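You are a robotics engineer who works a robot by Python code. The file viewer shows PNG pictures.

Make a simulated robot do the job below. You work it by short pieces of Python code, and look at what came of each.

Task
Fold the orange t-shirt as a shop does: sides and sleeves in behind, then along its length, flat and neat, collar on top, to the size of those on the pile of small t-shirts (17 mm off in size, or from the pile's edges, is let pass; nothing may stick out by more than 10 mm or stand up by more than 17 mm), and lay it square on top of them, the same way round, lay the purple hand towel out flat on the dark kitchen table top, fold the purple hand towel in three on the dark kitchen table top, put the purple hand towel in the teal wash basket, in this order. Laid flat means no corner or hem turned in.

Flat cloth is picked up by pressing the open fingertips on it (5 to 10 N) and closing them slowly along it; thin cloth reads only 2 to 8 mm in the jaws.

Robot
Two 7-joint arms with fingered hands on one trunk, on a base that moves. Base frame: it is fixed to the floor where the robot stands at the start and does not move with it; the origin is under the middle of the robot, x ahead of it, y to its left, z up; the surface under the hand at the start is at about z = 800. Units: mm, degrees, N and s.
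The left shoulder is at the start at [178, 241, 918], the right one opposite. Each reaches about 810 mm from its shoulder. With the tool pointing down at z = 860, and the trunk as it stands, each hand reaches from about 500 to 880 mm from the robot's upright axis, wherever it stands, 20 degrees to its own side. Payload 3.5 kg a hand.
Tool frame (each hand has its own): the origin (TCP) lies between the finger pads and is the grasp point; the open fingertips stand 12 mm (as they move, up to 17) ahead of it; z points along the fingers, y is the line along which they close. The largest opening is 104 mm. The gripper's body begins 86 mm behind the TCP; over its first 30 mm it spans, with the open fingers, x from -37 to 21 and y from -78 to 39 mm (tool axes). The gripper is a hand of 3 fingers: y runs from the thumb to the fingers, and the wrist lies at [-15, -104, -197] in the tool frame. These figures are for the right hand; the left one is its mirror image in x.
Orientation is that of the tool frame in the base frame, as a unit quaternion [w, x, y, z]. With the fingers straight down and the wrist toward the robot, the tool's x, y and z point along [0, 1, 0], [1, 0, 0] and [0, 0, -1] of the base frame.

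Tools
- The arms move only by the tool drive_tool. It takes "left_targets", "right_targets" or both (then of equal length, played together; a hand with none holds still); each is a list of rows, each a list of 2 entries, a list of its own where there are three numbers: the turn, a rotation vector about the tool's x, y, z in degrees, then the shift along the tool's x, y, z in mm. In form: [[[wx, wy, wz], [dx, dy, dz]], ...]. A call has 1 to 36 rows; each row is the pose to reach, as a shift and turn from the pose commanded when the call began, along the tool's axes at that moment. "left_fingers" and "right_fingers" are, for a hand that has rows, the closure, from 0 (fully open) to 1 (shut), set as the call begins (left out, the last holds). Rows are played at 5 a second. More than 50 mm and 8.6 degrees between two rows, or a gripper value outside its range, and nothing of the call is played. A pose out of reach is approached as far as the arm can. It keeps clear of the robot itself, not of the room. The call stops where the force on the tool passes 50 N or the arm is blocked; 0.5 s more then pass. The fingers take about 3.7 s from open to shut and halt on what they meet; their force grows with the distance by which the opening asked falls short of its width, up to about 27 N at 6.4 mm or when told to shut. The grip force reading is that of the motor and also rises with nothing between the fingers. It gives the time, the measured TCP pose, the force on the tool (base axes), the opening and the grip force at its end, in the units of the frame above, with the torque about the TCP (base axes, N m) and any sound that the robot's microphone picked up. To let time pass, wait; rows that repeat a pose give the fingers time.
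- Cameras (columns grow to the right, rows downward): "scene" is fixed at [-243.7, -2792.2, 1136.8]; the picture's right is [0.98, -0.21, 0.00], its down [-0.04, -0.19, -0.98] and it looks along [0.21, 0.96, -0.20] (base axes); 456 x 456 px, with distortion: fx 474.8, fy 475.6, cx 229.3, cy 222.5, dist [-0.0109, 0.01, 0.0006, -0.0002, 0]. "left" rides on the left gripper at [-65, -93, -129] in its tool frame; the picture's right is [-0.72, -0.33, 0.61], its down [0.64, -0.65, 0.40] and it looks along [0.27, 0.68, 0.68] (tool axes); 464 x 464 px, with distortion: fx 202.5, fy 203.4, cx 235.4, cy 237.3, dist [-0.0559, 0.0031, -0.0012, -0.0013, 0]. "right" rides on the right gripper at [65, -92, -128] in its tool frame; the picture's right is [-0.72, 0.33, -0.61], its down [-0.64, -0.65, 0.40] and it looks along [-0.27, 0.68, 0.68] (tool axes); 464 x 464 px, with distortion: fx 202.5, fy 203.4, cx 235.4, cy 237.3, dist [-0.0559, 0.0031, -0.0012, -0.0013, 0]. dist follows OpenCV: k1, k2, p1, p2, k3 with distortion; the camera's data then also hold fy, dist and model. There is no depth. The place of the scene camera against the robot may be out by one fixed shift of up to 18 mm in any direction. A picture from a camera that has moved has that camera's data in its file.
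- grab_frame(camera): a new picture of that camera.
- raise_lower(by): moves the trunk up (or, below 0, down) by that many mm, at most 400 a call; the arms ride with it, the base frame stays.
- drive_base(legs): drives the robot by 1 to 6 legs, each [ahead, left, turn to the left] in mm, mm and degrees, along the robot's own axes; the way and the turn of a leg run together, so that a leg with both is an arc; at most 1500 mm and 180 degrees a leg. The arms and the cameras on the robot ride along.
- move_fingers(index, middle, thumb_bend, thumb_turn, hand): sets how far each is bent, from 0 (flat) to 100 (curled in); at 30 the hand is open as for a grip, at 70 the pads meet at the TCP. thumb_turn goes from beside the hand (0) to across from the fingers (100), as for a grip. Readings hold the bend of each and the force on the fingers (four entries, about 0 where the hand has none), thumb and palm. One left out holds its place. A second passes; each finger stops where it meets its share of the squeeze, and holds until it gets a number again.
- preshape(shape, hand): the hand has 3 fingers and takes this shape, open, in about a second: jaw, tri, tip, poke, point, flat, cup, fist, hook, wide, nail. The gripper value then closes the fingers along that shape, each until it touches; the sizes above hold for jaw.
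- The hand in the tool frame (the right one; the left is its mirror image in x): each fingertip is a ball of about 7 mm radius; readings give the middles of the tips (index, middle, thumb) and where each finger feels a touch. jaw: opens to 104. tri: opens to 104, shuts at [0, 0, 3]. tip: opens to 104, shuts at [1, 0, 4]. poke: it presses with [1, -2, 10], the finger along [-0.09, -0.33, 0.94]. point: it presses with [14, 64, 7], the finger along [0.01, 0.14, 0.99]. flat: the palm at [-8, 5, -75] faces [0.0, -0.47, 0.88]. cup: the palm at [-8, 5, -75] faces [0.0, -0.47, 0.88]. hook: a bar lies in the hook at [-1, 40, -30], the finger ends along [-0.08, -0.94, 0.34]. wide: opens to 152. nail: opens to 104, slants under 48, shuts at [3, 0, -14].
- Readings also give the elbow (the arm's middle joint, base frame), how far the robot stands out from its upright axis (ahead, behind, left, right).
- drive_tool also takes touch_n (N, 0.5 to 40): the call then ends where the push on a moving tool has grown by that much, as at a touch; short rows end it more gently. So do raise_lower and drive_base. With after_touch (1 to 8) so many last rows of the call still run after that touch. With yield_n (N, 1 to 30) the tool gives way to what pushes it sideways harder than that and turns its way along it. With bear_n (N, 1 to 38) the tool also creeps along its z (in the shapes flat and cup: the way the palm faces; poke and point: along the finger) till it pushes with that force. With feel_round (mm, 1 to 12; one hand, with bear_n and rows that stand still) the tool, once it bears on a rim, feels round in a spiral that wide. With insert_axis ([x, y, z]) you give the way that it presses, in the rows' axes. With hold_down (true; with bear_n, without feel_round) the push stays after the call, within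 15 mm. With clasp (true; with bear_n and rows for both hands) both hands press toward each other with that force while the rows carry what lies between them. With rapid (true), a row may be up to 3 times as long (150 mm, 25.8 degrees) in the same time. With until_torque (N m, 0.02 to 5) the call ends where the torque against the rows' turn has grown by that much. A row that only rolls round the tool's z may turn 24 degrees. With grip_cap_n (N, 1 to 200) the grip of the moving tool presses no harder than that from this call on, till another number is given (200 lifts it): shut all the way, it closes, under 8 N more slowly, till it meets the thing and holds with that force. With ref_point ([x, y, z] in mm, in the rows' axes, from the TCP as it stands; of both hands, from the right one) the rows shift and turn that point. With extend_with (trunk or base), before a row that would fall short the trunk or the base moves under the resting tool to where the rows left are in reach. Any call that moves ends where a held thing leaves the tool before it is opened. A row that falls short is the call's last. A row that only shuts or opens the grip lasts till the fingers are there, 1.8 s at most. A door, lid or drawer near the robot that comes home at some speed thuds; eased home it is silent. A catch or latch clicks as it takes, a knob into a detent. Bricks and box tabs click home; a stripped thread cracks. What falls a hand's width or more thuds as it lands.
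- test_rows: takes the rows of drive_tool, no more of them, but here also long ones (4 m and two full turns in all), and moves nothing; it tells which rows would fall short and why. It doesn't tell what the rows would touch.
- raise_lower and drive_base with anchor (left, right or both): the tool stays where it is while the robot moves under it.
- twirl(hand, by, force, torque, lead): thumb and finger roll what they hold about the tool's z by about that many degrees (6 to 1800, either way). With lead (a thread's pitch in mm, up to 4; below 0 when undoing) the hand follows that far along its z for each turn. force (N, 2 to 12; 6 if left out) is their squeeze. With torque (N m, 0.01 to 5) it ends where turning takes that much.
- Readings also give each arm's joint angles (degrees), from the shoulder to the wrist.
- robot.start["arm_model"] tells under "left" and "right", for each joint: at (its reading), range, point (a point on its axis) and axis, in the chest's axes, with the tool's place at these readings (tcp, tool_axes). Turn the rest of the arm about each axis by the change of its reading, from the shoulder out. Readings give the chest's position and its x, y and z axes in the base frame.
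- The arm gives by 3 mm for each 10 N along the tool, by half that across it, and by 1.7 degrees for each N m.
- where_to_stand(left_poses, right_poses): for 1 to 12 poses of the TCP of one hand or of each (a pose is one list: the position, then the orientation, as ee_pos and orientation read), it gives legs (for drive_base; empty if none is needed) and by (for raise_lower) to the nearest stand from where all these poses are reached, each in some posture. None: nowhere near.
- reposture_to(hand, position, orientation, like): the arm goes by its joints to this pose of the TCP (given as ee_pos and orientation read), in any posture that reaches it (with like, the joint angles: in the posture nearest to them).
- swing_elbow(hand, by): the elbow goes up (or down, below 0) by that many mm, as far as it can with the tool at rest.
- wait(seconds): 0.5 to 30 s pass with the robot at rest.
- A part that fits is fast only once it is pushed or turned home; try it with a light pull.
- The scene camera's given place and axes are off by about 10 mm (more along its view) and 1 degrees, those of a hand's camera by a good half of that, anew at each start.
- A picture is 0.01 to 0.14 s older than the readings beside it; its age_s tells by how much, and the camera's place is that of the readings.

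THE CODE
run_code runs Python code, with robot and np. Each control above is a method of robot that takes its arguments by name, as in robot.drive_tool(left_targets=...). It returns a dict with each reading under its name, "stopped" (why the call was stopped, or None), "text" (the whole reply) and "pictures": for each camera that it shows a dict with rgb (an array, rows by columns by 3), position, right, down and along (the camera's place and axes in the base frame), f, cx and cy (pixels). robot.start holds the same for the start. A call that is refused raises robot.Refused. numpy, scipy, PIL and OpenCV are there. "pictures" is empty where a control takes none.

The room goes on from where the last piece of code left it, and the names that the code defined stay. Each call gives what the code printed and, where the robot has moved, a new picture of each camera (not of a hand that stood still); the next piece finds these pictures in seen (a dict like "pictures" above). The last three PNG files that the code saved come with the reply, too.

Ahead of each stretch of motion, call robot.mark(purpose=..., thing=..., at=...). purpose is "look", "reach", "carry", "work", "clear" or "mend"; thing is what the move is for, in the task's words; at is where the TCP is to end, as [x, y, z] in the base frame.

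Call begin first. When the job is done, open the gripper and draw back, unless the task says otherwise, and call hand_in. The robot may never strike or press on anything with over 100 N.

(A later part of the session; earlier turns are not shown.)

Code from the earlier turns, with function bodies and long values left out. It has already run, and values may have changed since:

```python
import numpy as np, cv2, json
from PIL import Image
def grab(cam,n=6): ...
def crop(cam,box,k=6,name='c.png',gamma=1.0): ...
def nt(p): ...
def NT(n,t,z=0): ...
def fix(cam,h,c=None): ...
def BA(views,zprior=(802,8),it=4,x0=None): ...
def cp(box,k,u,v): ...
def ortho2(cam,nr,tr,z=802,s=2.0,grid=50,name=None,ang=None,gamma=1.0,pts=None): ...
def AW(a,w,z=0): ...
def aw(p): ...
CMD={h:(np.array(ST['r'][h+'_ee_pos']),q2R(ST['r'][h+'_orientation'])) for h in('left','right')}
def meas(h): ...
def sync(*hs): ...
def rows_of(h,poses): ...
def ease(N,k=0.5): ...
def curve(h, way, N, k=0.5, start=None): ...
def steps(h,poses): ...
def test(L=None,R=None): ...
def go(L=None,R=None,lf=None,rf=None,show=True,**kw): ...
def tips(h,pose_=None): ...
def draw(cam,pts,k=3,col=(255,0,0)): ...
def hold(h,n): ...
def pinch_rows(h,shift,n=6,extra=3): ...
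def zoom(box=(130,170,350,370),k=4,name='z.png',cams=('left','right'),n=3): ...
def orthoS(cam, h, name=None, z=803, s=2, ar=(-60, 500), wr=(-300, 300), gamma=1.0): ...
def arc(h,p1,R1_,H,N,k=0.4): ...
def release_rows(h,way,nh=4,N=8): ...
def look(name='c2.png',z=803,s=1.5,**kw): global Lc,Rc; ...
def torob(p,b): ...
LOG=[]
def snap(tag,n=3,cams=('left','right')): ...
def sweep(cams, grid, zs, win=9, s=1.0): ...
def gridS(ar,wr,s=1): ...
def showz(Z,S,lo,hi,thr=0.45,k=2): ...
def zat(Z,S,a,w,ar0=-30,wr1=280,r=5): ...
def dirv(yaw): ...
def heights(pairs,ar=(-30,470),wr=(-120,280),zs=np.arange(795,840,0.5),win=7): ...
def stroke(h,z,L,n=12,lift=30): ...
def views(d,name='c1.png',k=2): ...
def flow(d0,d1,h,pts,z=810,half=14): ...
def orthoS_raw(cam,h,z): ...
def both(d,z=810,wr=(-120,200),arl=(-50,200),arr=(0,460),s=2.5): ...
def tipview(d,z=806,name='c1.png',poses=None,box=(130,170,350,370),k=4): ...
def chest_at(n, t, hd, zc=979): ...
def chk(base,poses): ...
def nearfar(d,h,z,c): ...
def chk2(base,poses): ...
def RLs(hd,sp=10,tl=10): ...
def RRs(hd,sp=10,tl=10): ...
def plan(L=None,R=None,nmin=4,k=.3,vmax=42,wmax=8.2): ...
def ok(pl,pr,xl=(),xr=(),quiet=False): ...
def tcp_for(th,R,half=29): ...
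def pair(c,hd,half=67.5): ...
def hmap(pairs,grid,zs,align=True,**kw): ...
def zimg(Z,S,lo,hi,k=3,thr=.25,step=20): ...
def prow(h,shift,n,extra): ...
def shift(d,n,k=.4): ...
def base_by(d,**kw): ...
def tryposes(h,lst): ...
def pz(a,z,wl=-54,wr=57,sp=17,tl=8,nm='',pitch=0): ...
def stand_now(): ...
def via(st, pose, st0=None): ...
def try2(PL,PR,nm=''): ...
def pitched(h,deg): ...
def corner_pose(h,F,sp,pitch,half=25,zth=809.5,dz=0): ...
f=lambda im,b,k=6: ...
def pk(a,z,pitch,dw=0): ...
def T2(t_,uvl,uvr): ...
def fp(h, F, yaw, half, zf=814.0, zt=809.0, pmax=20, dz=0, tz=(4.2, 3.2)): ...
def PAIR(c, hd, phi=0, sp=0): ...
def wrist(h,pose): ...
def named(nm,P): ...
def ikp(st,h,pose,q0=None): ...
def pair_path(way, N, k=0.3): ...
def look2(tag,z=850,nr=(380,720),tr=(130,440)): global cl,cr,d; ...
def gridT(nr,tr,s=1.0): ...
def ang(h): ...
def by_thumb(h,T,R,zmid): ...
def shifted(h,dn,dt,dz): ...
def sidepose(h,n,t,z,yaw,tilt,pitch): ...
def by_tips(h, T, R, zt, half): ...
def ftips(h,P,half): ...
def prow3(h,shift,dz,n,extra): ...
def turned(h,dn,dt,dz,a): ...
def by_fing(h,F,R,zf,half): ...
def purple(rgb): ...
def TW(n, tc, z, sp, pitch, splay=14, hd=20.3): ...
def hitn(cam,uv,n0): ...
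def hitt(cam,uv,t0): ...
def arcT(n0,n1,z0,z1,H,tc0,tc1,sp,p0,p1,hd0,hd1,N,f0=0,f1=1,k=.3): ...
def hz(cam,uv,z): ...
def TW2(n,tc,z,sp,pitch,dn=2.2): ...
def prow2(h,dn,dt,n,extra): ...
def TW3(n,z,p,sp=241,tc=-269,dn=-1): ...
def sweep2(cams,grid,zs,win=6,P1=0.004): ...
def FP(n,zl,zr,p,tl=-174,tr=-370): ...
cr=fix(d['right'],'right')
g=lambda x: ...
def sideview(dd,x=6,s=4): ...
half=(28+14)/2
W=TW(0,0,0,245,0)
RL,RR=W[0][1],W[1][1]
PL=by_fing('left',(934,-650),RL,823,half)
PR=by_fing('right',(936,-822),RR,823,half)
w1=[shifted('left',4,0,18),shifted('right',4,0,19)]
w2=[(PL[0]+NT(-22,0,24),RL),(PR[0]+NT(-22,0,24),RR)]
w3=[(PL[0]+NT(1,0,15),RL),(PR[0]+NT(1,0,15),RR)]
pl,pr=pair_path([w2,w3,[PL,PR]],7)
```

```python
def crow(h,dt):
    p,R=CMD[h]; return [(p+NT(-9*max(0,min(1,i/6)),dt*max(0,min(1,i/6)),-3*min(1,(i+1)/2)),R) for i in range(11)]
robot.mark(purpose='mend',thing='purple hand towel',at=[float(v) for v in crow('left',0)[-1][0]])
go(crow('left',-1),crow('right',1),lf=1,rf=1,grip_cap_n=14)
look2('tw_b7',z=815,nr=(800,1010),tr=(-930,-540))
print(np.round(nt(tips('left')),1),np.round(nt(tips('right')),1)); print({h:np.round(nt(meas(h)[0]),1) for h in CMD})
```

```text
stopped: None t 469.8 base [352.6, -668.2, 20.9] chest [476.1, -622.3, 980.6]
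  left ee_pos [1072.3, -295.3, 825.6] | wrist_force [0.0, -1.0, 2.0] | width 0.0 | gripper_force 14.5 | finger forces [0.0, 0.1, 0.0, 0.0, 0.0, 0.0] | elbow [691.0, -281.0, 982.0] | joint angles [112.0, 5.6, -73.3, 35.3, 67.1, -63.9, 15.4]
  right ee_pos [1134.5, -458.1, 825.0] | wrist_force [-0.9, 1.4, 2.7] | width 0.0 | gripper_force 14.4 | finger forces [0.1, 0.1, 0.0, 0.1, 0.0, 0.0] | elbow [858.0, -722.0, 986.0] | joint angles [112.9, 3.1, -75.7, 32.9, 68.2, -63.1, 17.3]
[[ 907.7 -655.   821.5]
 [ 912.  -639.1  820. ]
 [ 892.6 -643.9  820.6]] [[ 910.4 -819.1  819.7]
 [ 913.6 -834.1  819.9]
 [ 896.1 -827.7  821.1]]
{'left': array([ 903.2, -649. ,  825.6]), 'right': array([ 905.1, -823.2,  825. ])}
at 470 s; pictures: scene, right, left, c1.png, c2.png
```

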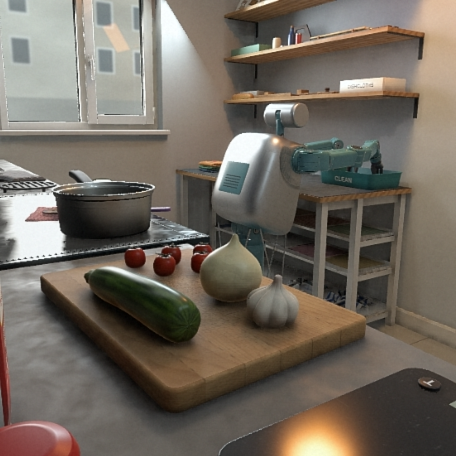

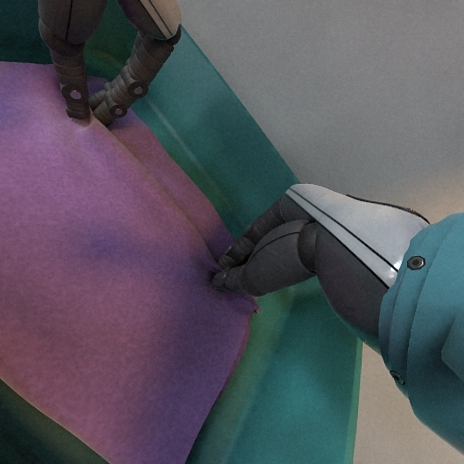

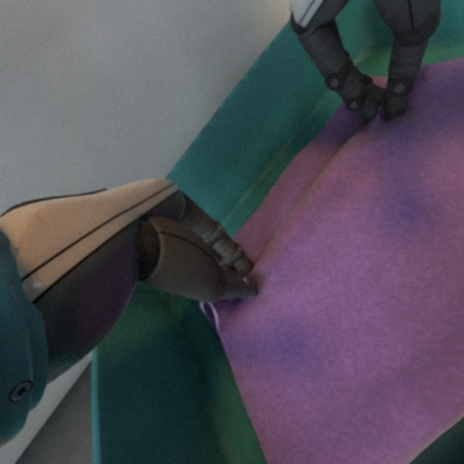

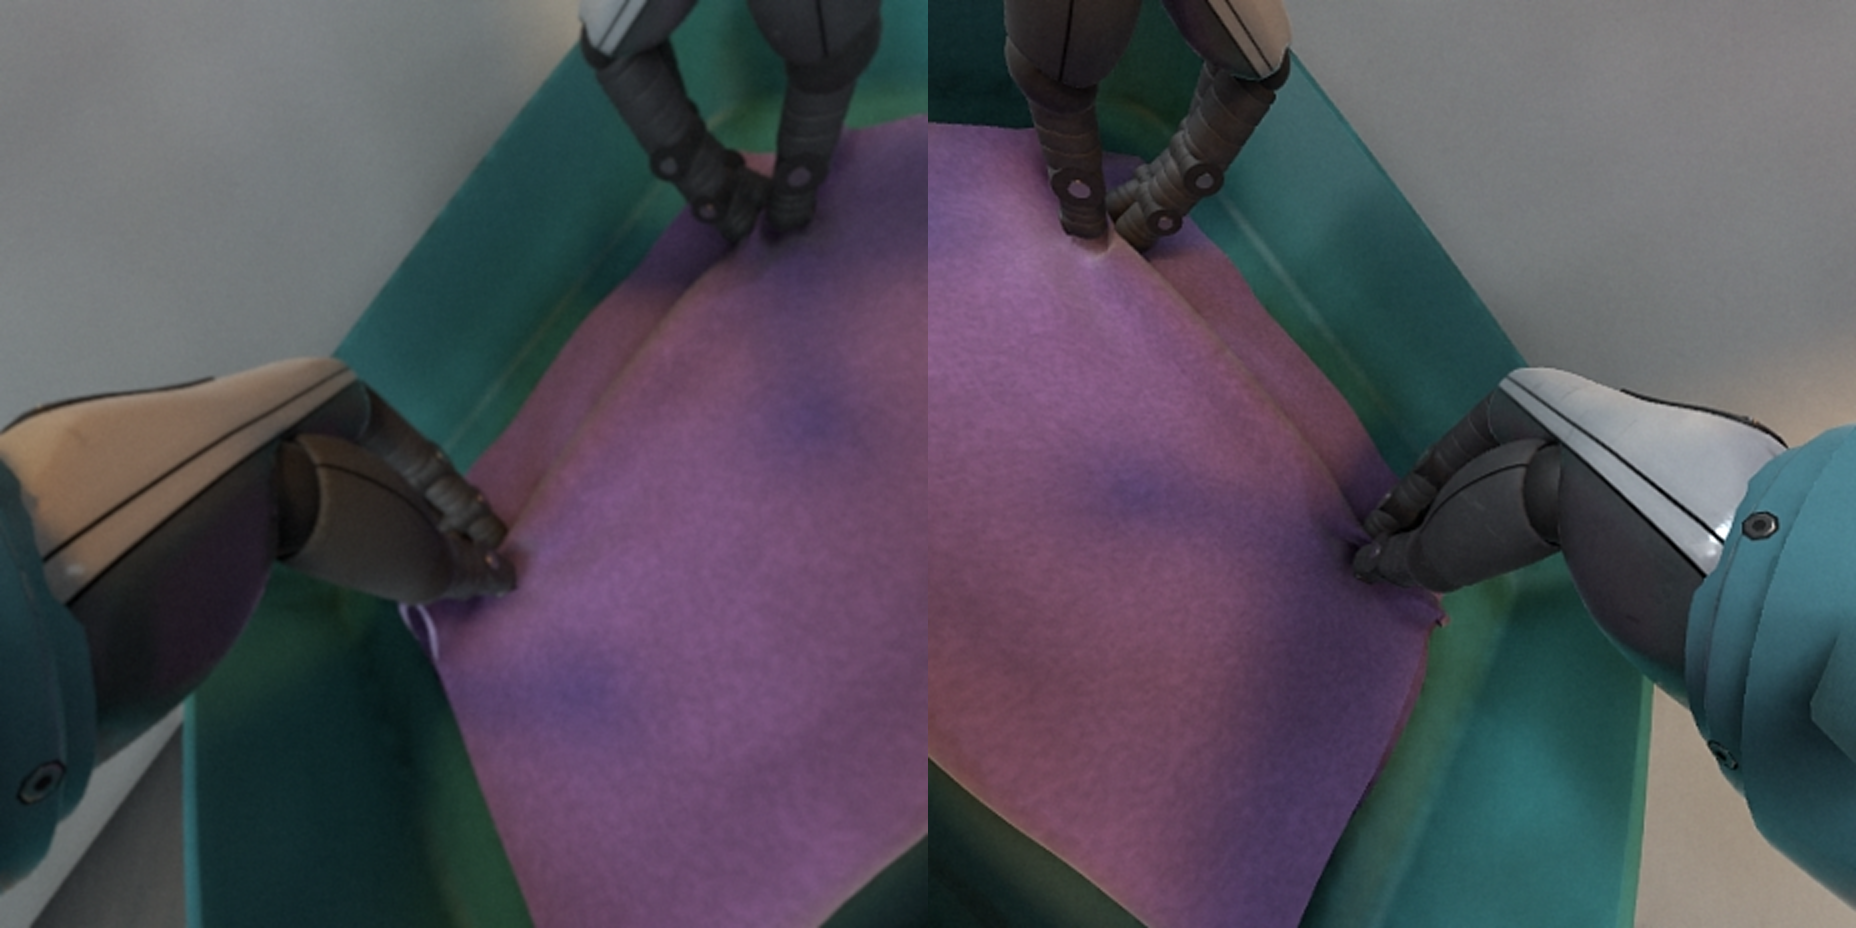

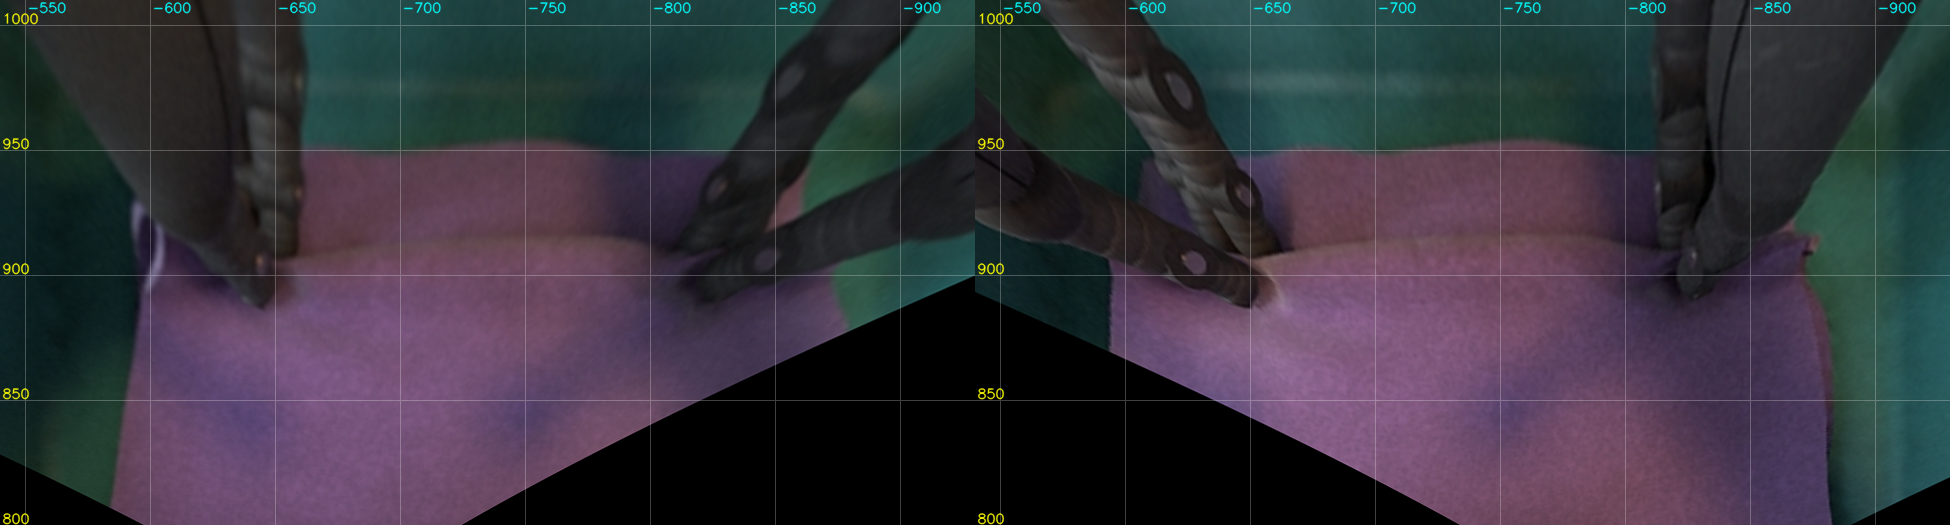

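```python
sync(); tc=-736; sp=174
way=[TW2(905,tc,848,sp,-3,1),TW2(914,tc,872,sp,-7,1),TW2(931,tc,862,sp,-10,1),TW2(939,tc,835,sp,-11,1)]
pl,pr=pair_path(way,11)
if ok(pl,pr):
    robot.mark(purpose='mend',thing='purple hand towel',at=[float(v) for v in pl[-1][0]])
    go(pl,pr)
    look2('tw_b8',z=812,nr=(780,1010),tr=(-930,-540))
```

```text
every row is in reach
stopped: None t 473.1 base [352.6, -668.2, 20.9] chest [476.6, -622.2, 980.5]
  left ee_pos [1105.4, -282.5, 833.9] | wrist_force [0.3, -0.4, 1.4] | width 0.0 | gripper_force 14.2 | finger forces [0.1, 0.0, 0.1, 0.0, 0.0, 0.0] | elbow [689.0, -275.0, 973.0] | joint angles [110.3, 6.8, -73.5, 38.2, 58.9, -53.6, 19.5]
  right ee_pos [1168.0, -446.7, 834.2] | wrist_force [-0.3, 0.0, 0.0] | width 0.0 | gripper_force 13.6 | finger forces [0.0, 0.0, 0.0, 0.0, 0.0, 0.1] | elbow [861.0, -728.0, 978.0] | joint angles [111.4, 4.3, -76.0, 35.5, 60.2, -53.0, 21.0]
at 473 s; pictures: scene, right, left, c1.png, c2.png
```

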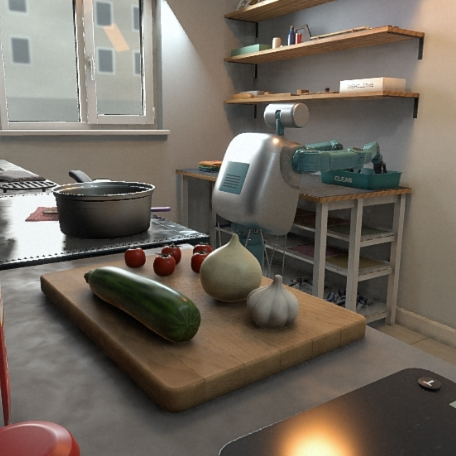

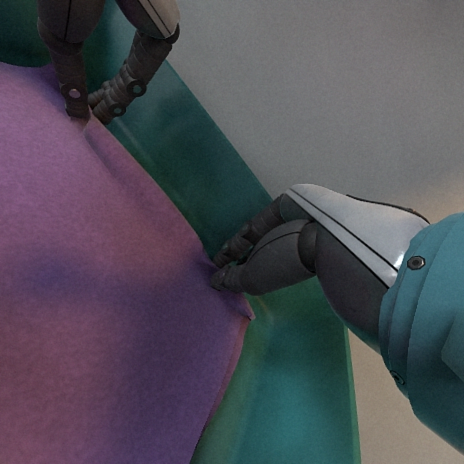

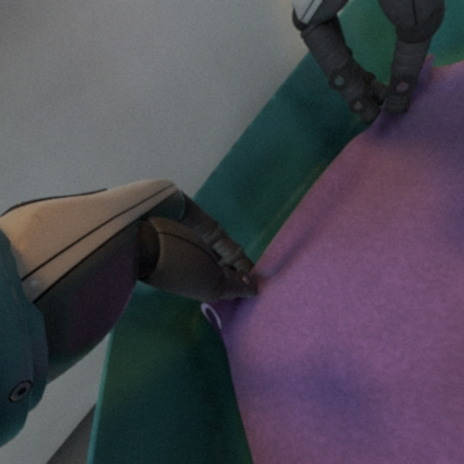

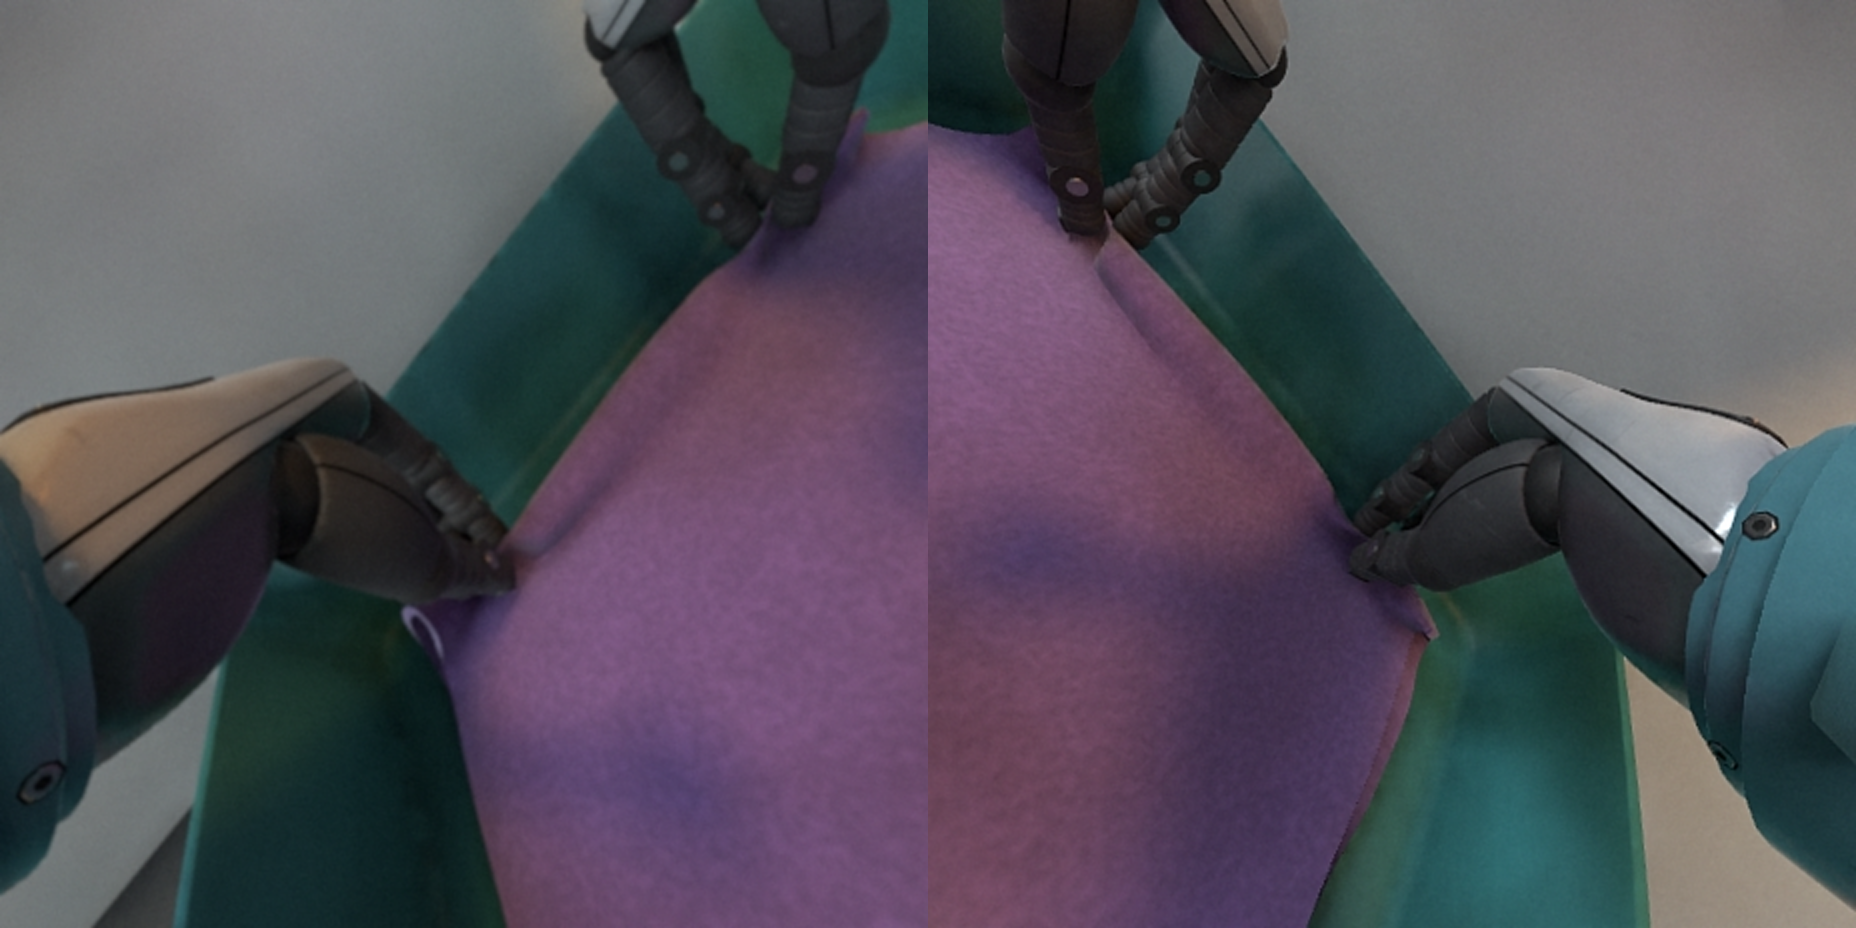

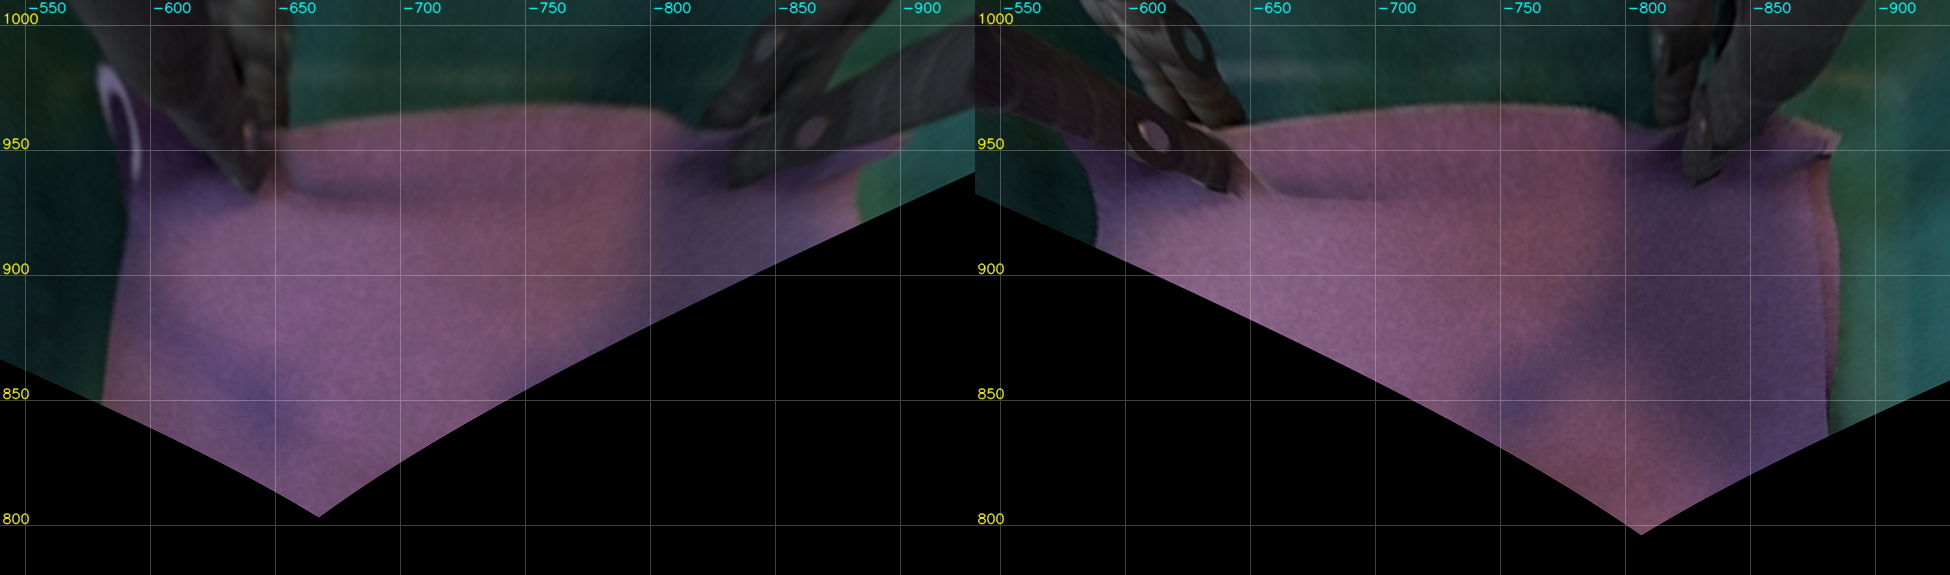

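```python
a,b=pair_path([TW2(939,tc,840,sp,-11,1)],4)
sv=dict(CMD); CMD['left'],CMD['right']=a[-1],b[-1]
ql,qr=pair_path([TW2(939,tc,865,sp,-11,1),TW2(915,tc,925,sp+15,-7,0)],7); CMD.update(sv)
if ok(a+ql,b+qr):
    robot.mark(purpose='clear',thing='purple hand towel',at=[float(v) for v in ql[-1][0]])
    go(a+ql,b+qr,lf=0.7,rf=0.7)
    look2('tw_b9',z=815,nr=(780,1010),tr=(-930,-540))
```

```text
every row is in reach
stopped: None t 475.8 base [352.6, -668.2, 20.9] chest [476.2, -622.4, 981.7]
  left ee_pos [1080.8, -283.5, 923.0] | wrist_force [0.1, 0.7, -0.1] | width 31.2 | gripper_force 0.1 | finger forces [0.1, 0.0, 0.0, 0.0, 0.1, 0.0] | elbow [685.0, -279.0, 1026.0] | joint angles [119.9, 6.3, -71.2, 35.6, 66.0, -65.6, 14.8]
  right ee_pos [1146.8, -462.7, 923.8] | wrist_force [0.0, 0.5, -0.9] | width 31.2 | gripper_force 0.2 | finger forces [0.1, 0.0, 0.1, 0.1, 0.0, 0.0] | elbow [857.0, -732.0, 1027.0] | joint angles [120.0, 4.6, -71.1, 35.4, 64.2, -66.2, 17.0]
at 476 s; pictures: scene, right, left, c1.png, c2.png
```

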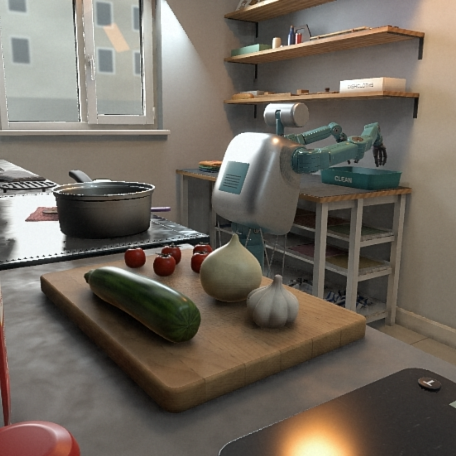

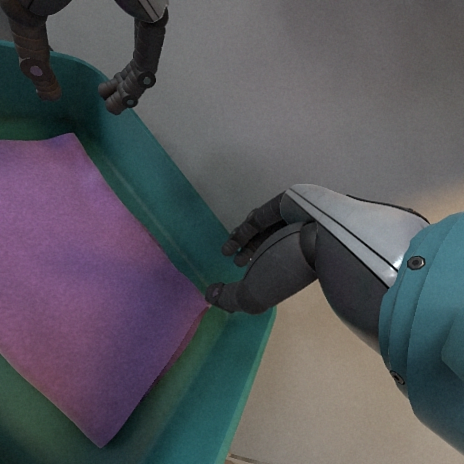

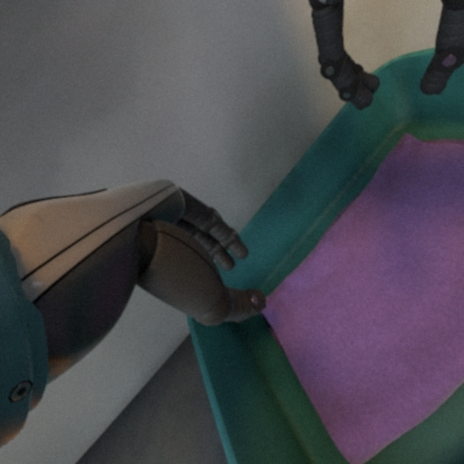

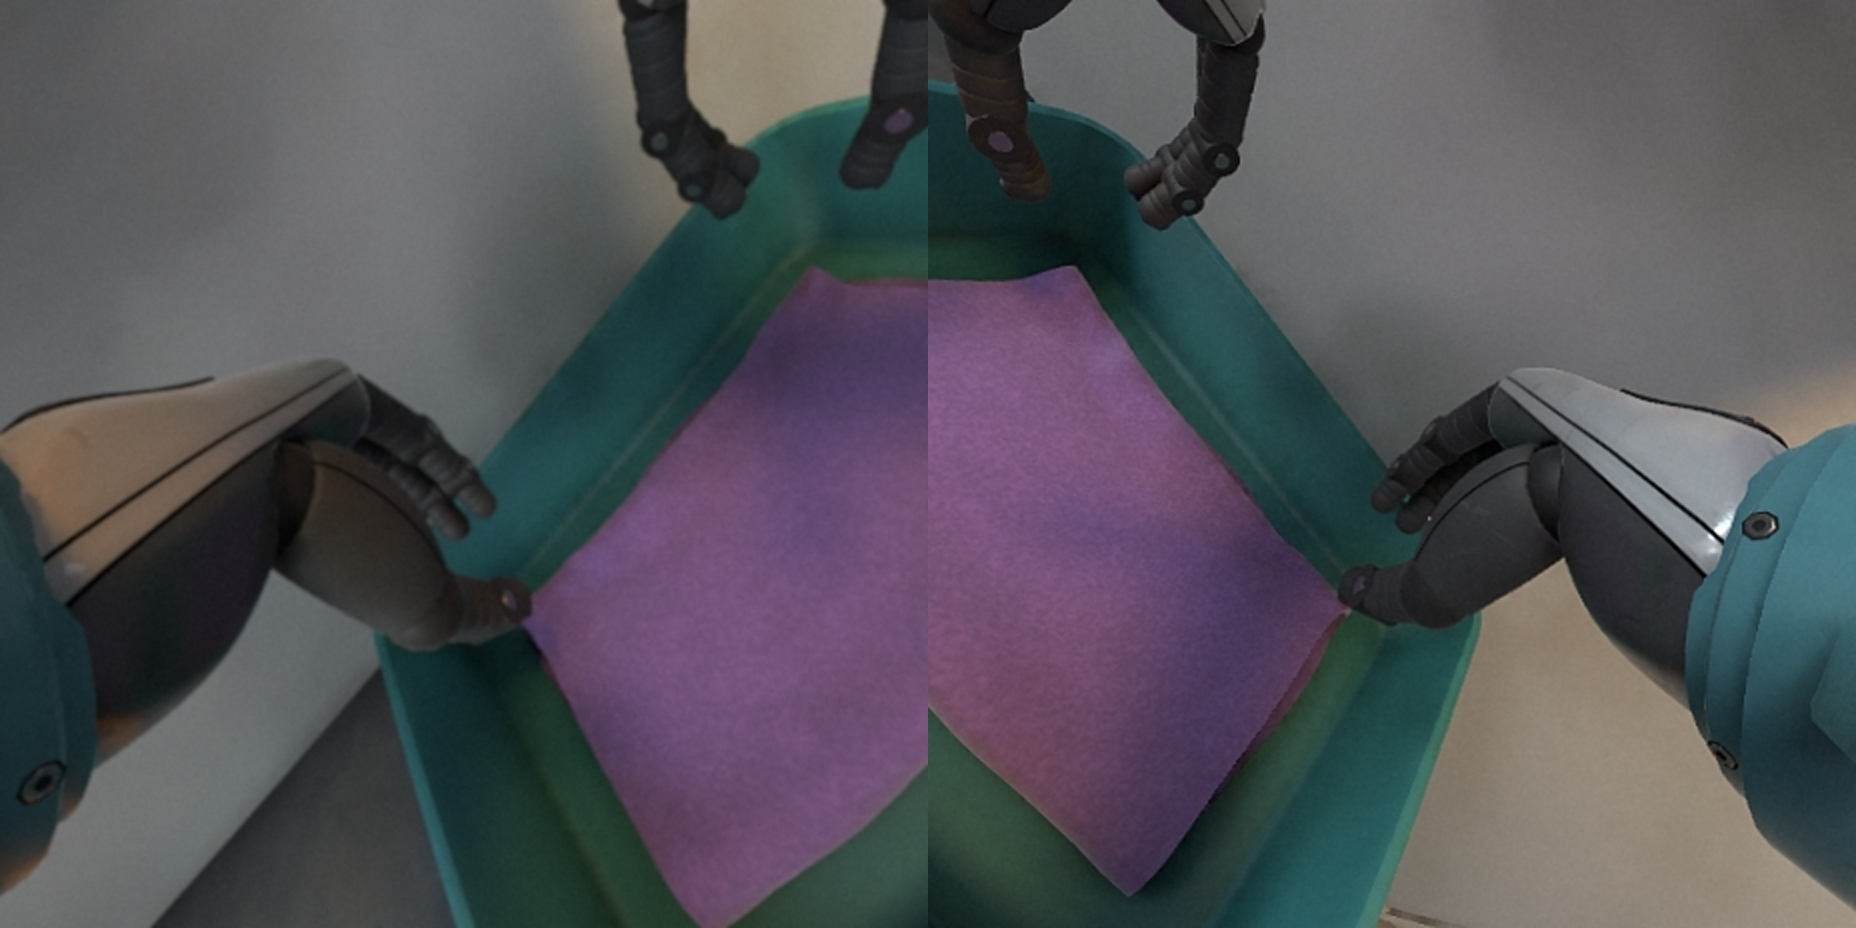

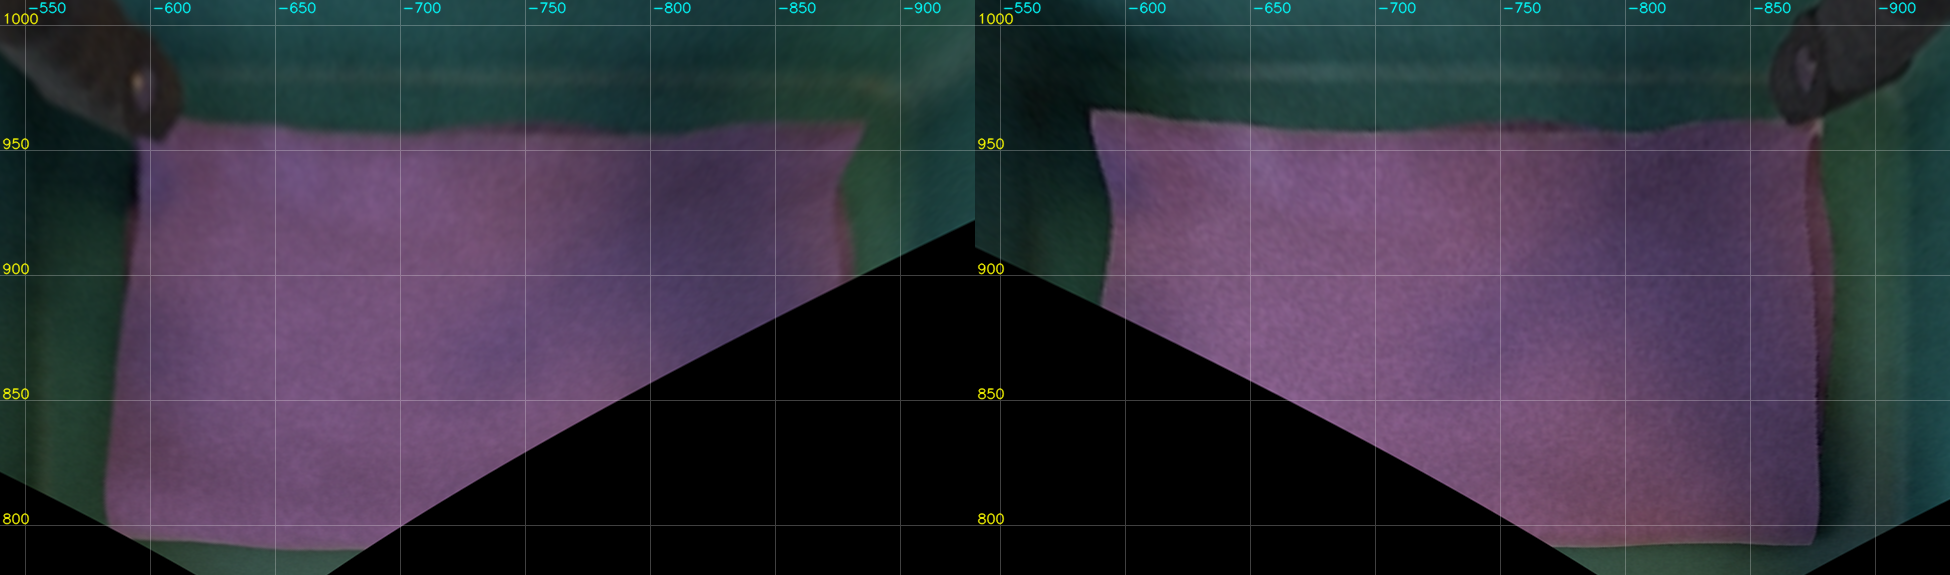

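```python
pl,pr=pair_path([TW2(850,-739,965,225,-4,0),TW2(760,-743,990,270,0,0),TW2(650,-748,1000,310,2,0)],13)
if ok(pl,pr):
    robot.mark(purpose='clear',thing='purple hand towel',at=[float(v) for v in pl[-1][0]])
    go(pl,pr,lf=0.0,rf=0.0)
    look2('tw_end',z=882,nr=(700,1030),tr=(-960,-510))
    sc=grab('scene',10); crop(sc,(170,130,420,215),k=7,name='c3.png')
```

```text
every row is in reach
stopped: None t 478.8 base [352.6, -668.2, 20.9] chest [476.5, -622.2, 981.1]
  left ee_pos [815.4, -331.1, 997.6] | wrist_force [-0.1, 0.2, 0.3] | width 97.2 | gripper_force 0.1 | finger forces [0.0, 0.1, 0.0, 0.0, 0.0, 0.1] | elbow [564.0, -142.0, 1050.0] | joint angles [126.9, 40.6, -63.2, 108.7, 83.8, -99.8, 52.4]
  right ee_pos [923.8, -622.8, 998.2] | wrist_force [0.4, 0.0, -0.6] | width 103.2 | gripper_force 0.1 | finger forces [0.0, 0.1, 0.0, 0.0, 0.0, 0.0] | elbow [857.0, -931.0, 1052.0] | joint angles [127.9, 42.2, -64.3, 109.6, 84.6, -99.4, 52.9]
at 484 s; pictures: scene, right, left, c1.png, c3.png
```

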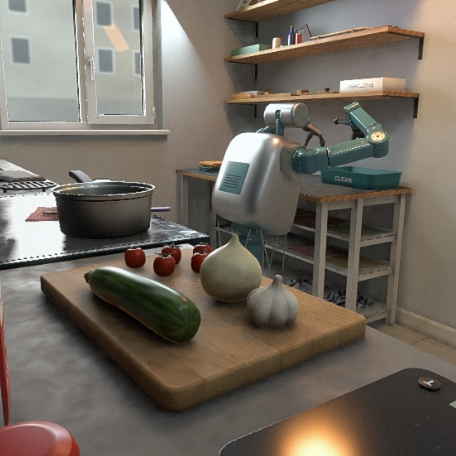

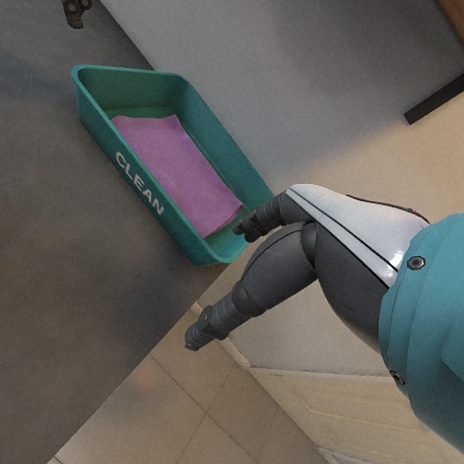

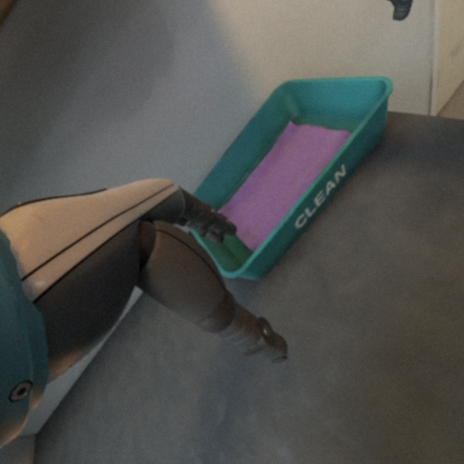

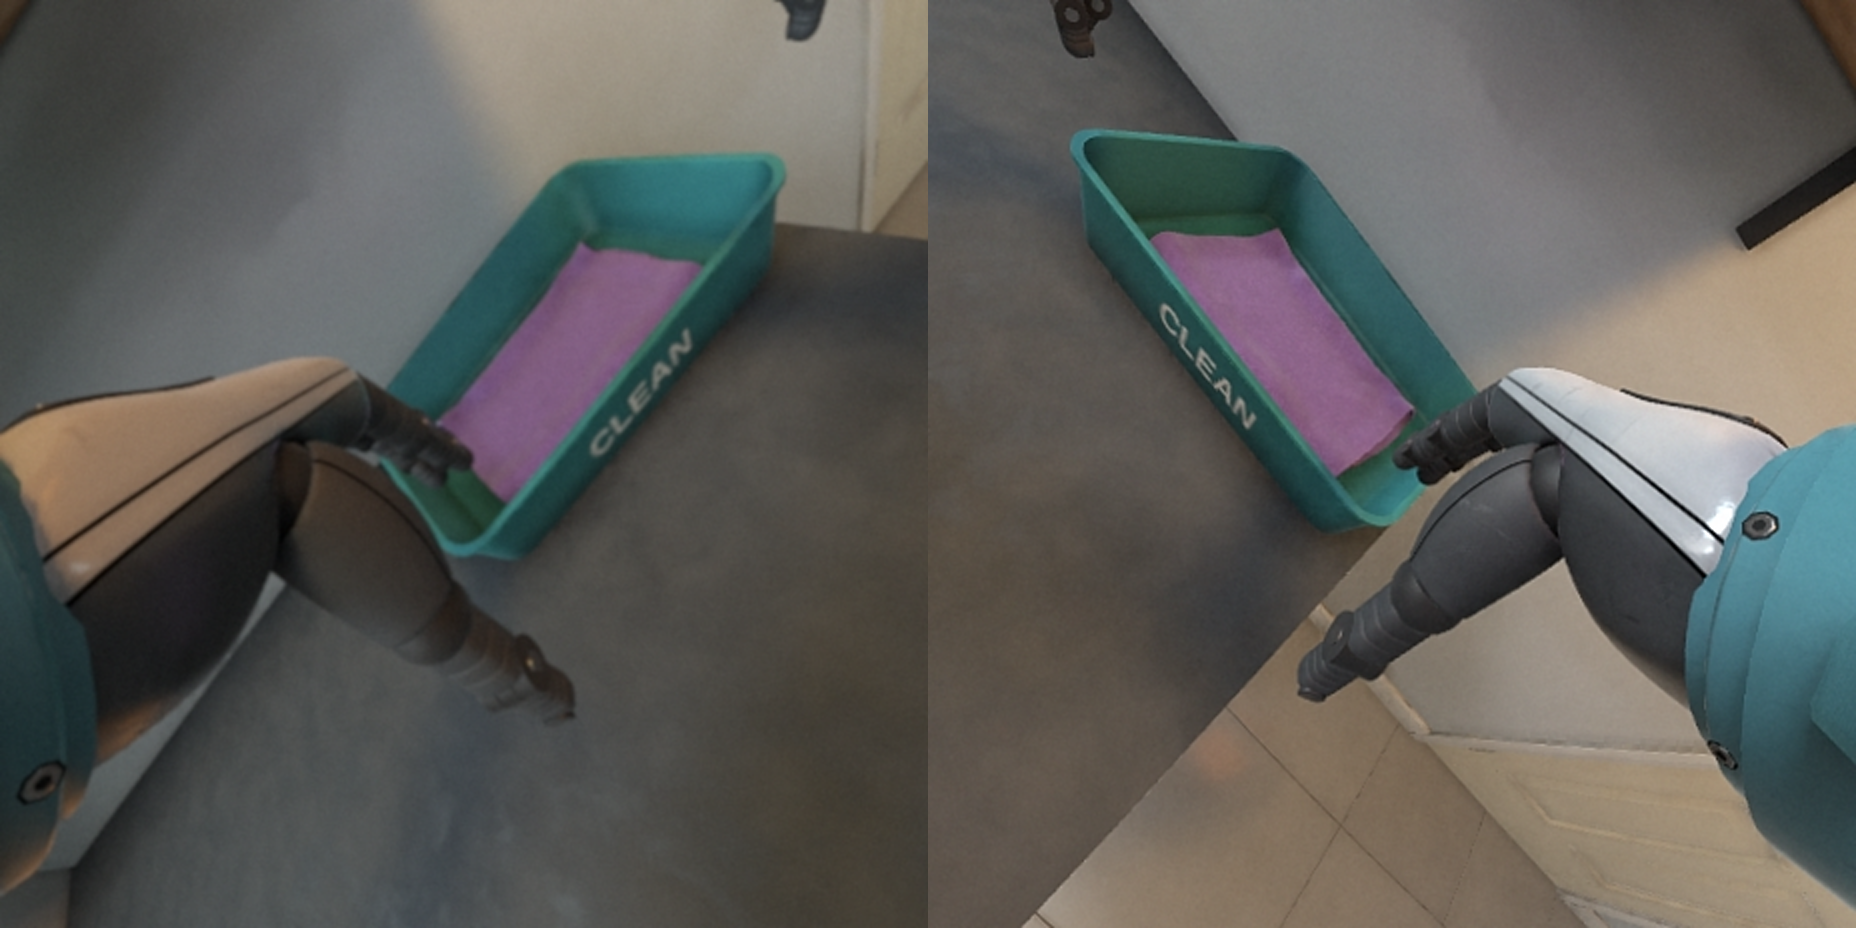

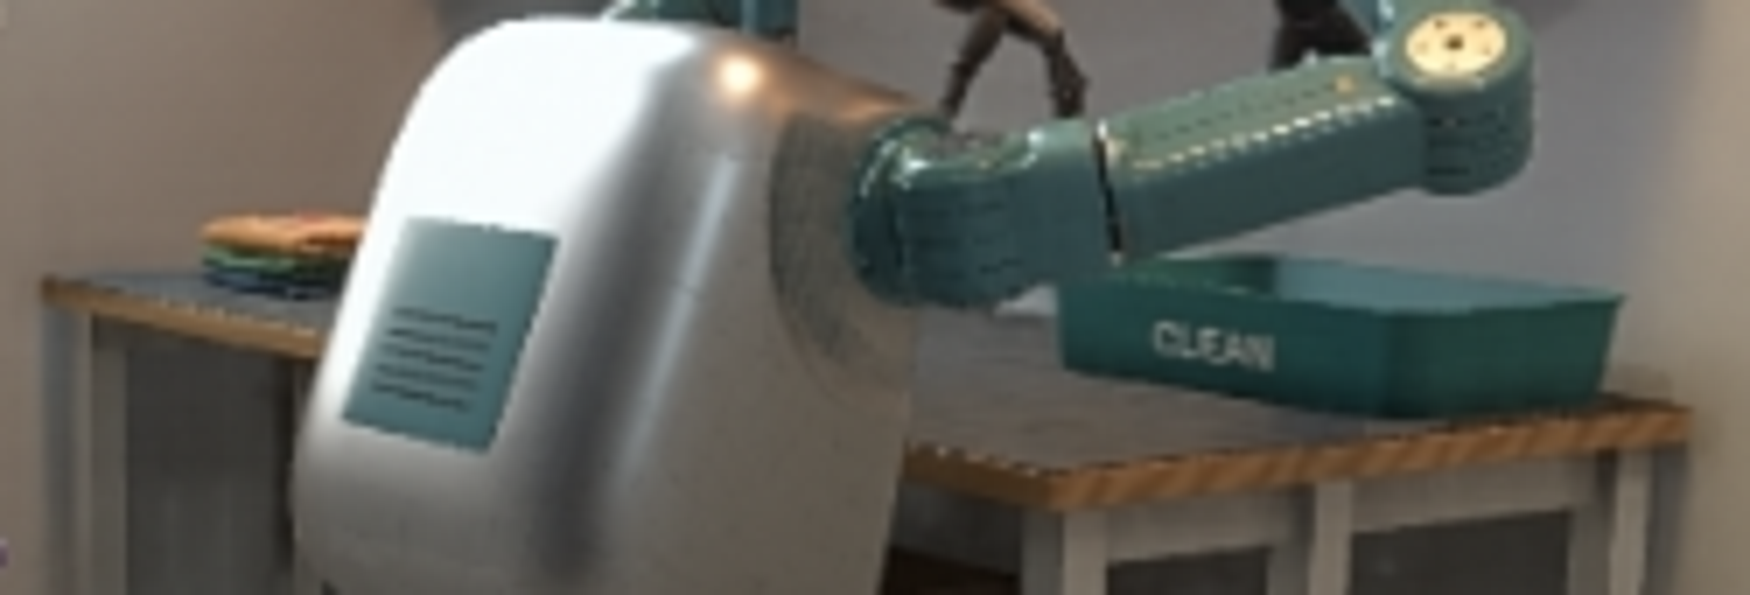

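View /tmp/c2.png

```text
The path /tmp/c2.png does not exist. Please provide a valid path.
```

```python
c0=fix(LOG[104]['right'],'right')
Image.fromarray(np.hstack([ortho2(c,(700,1030),(-960,-510),z=882,s=2) for c in(c0,cr)])).save('c4.png')
```

```text
at 484 s; pictures: c4.png
```

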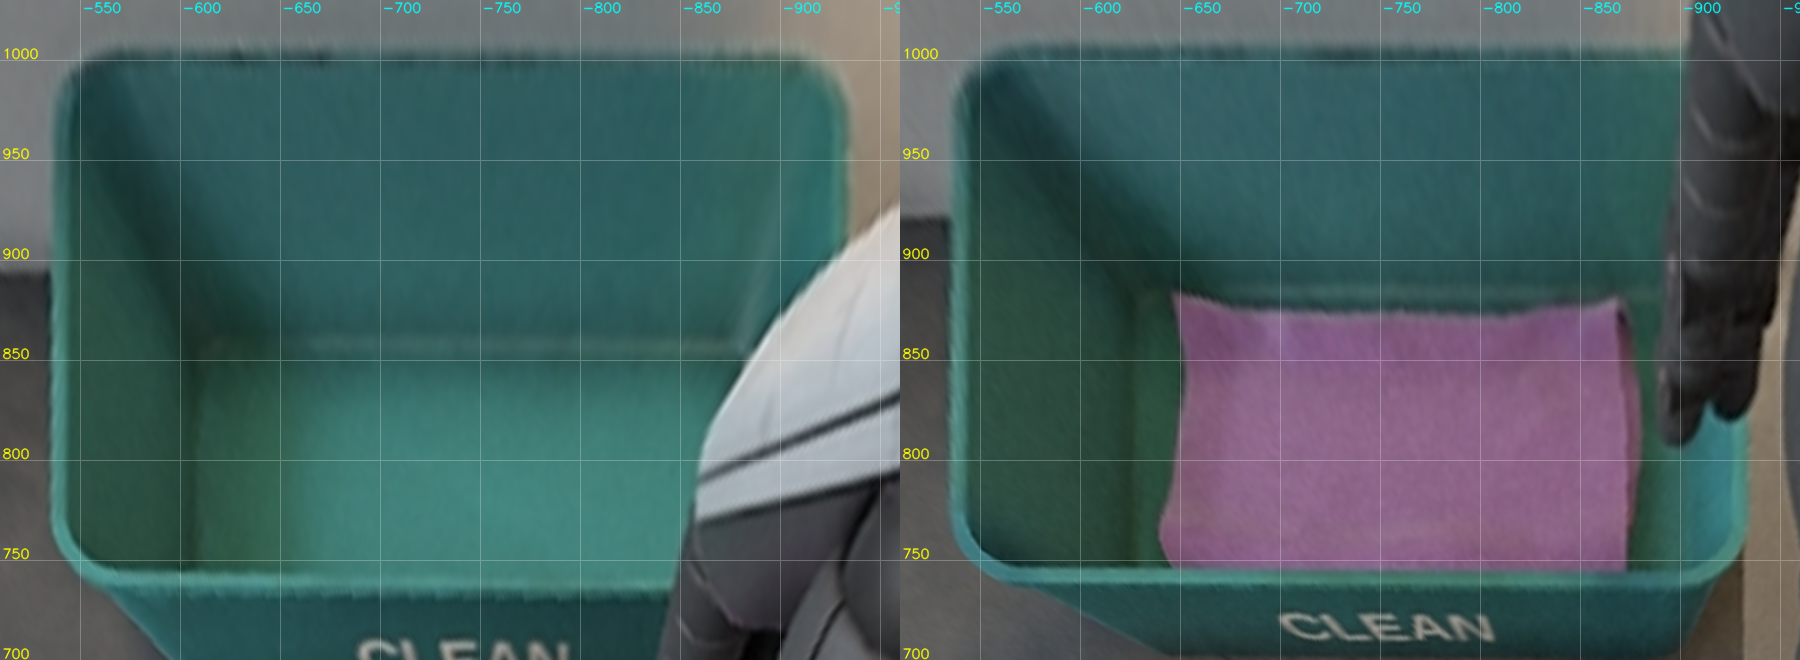

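Request:
hand_in()

```text
Handed in.
```

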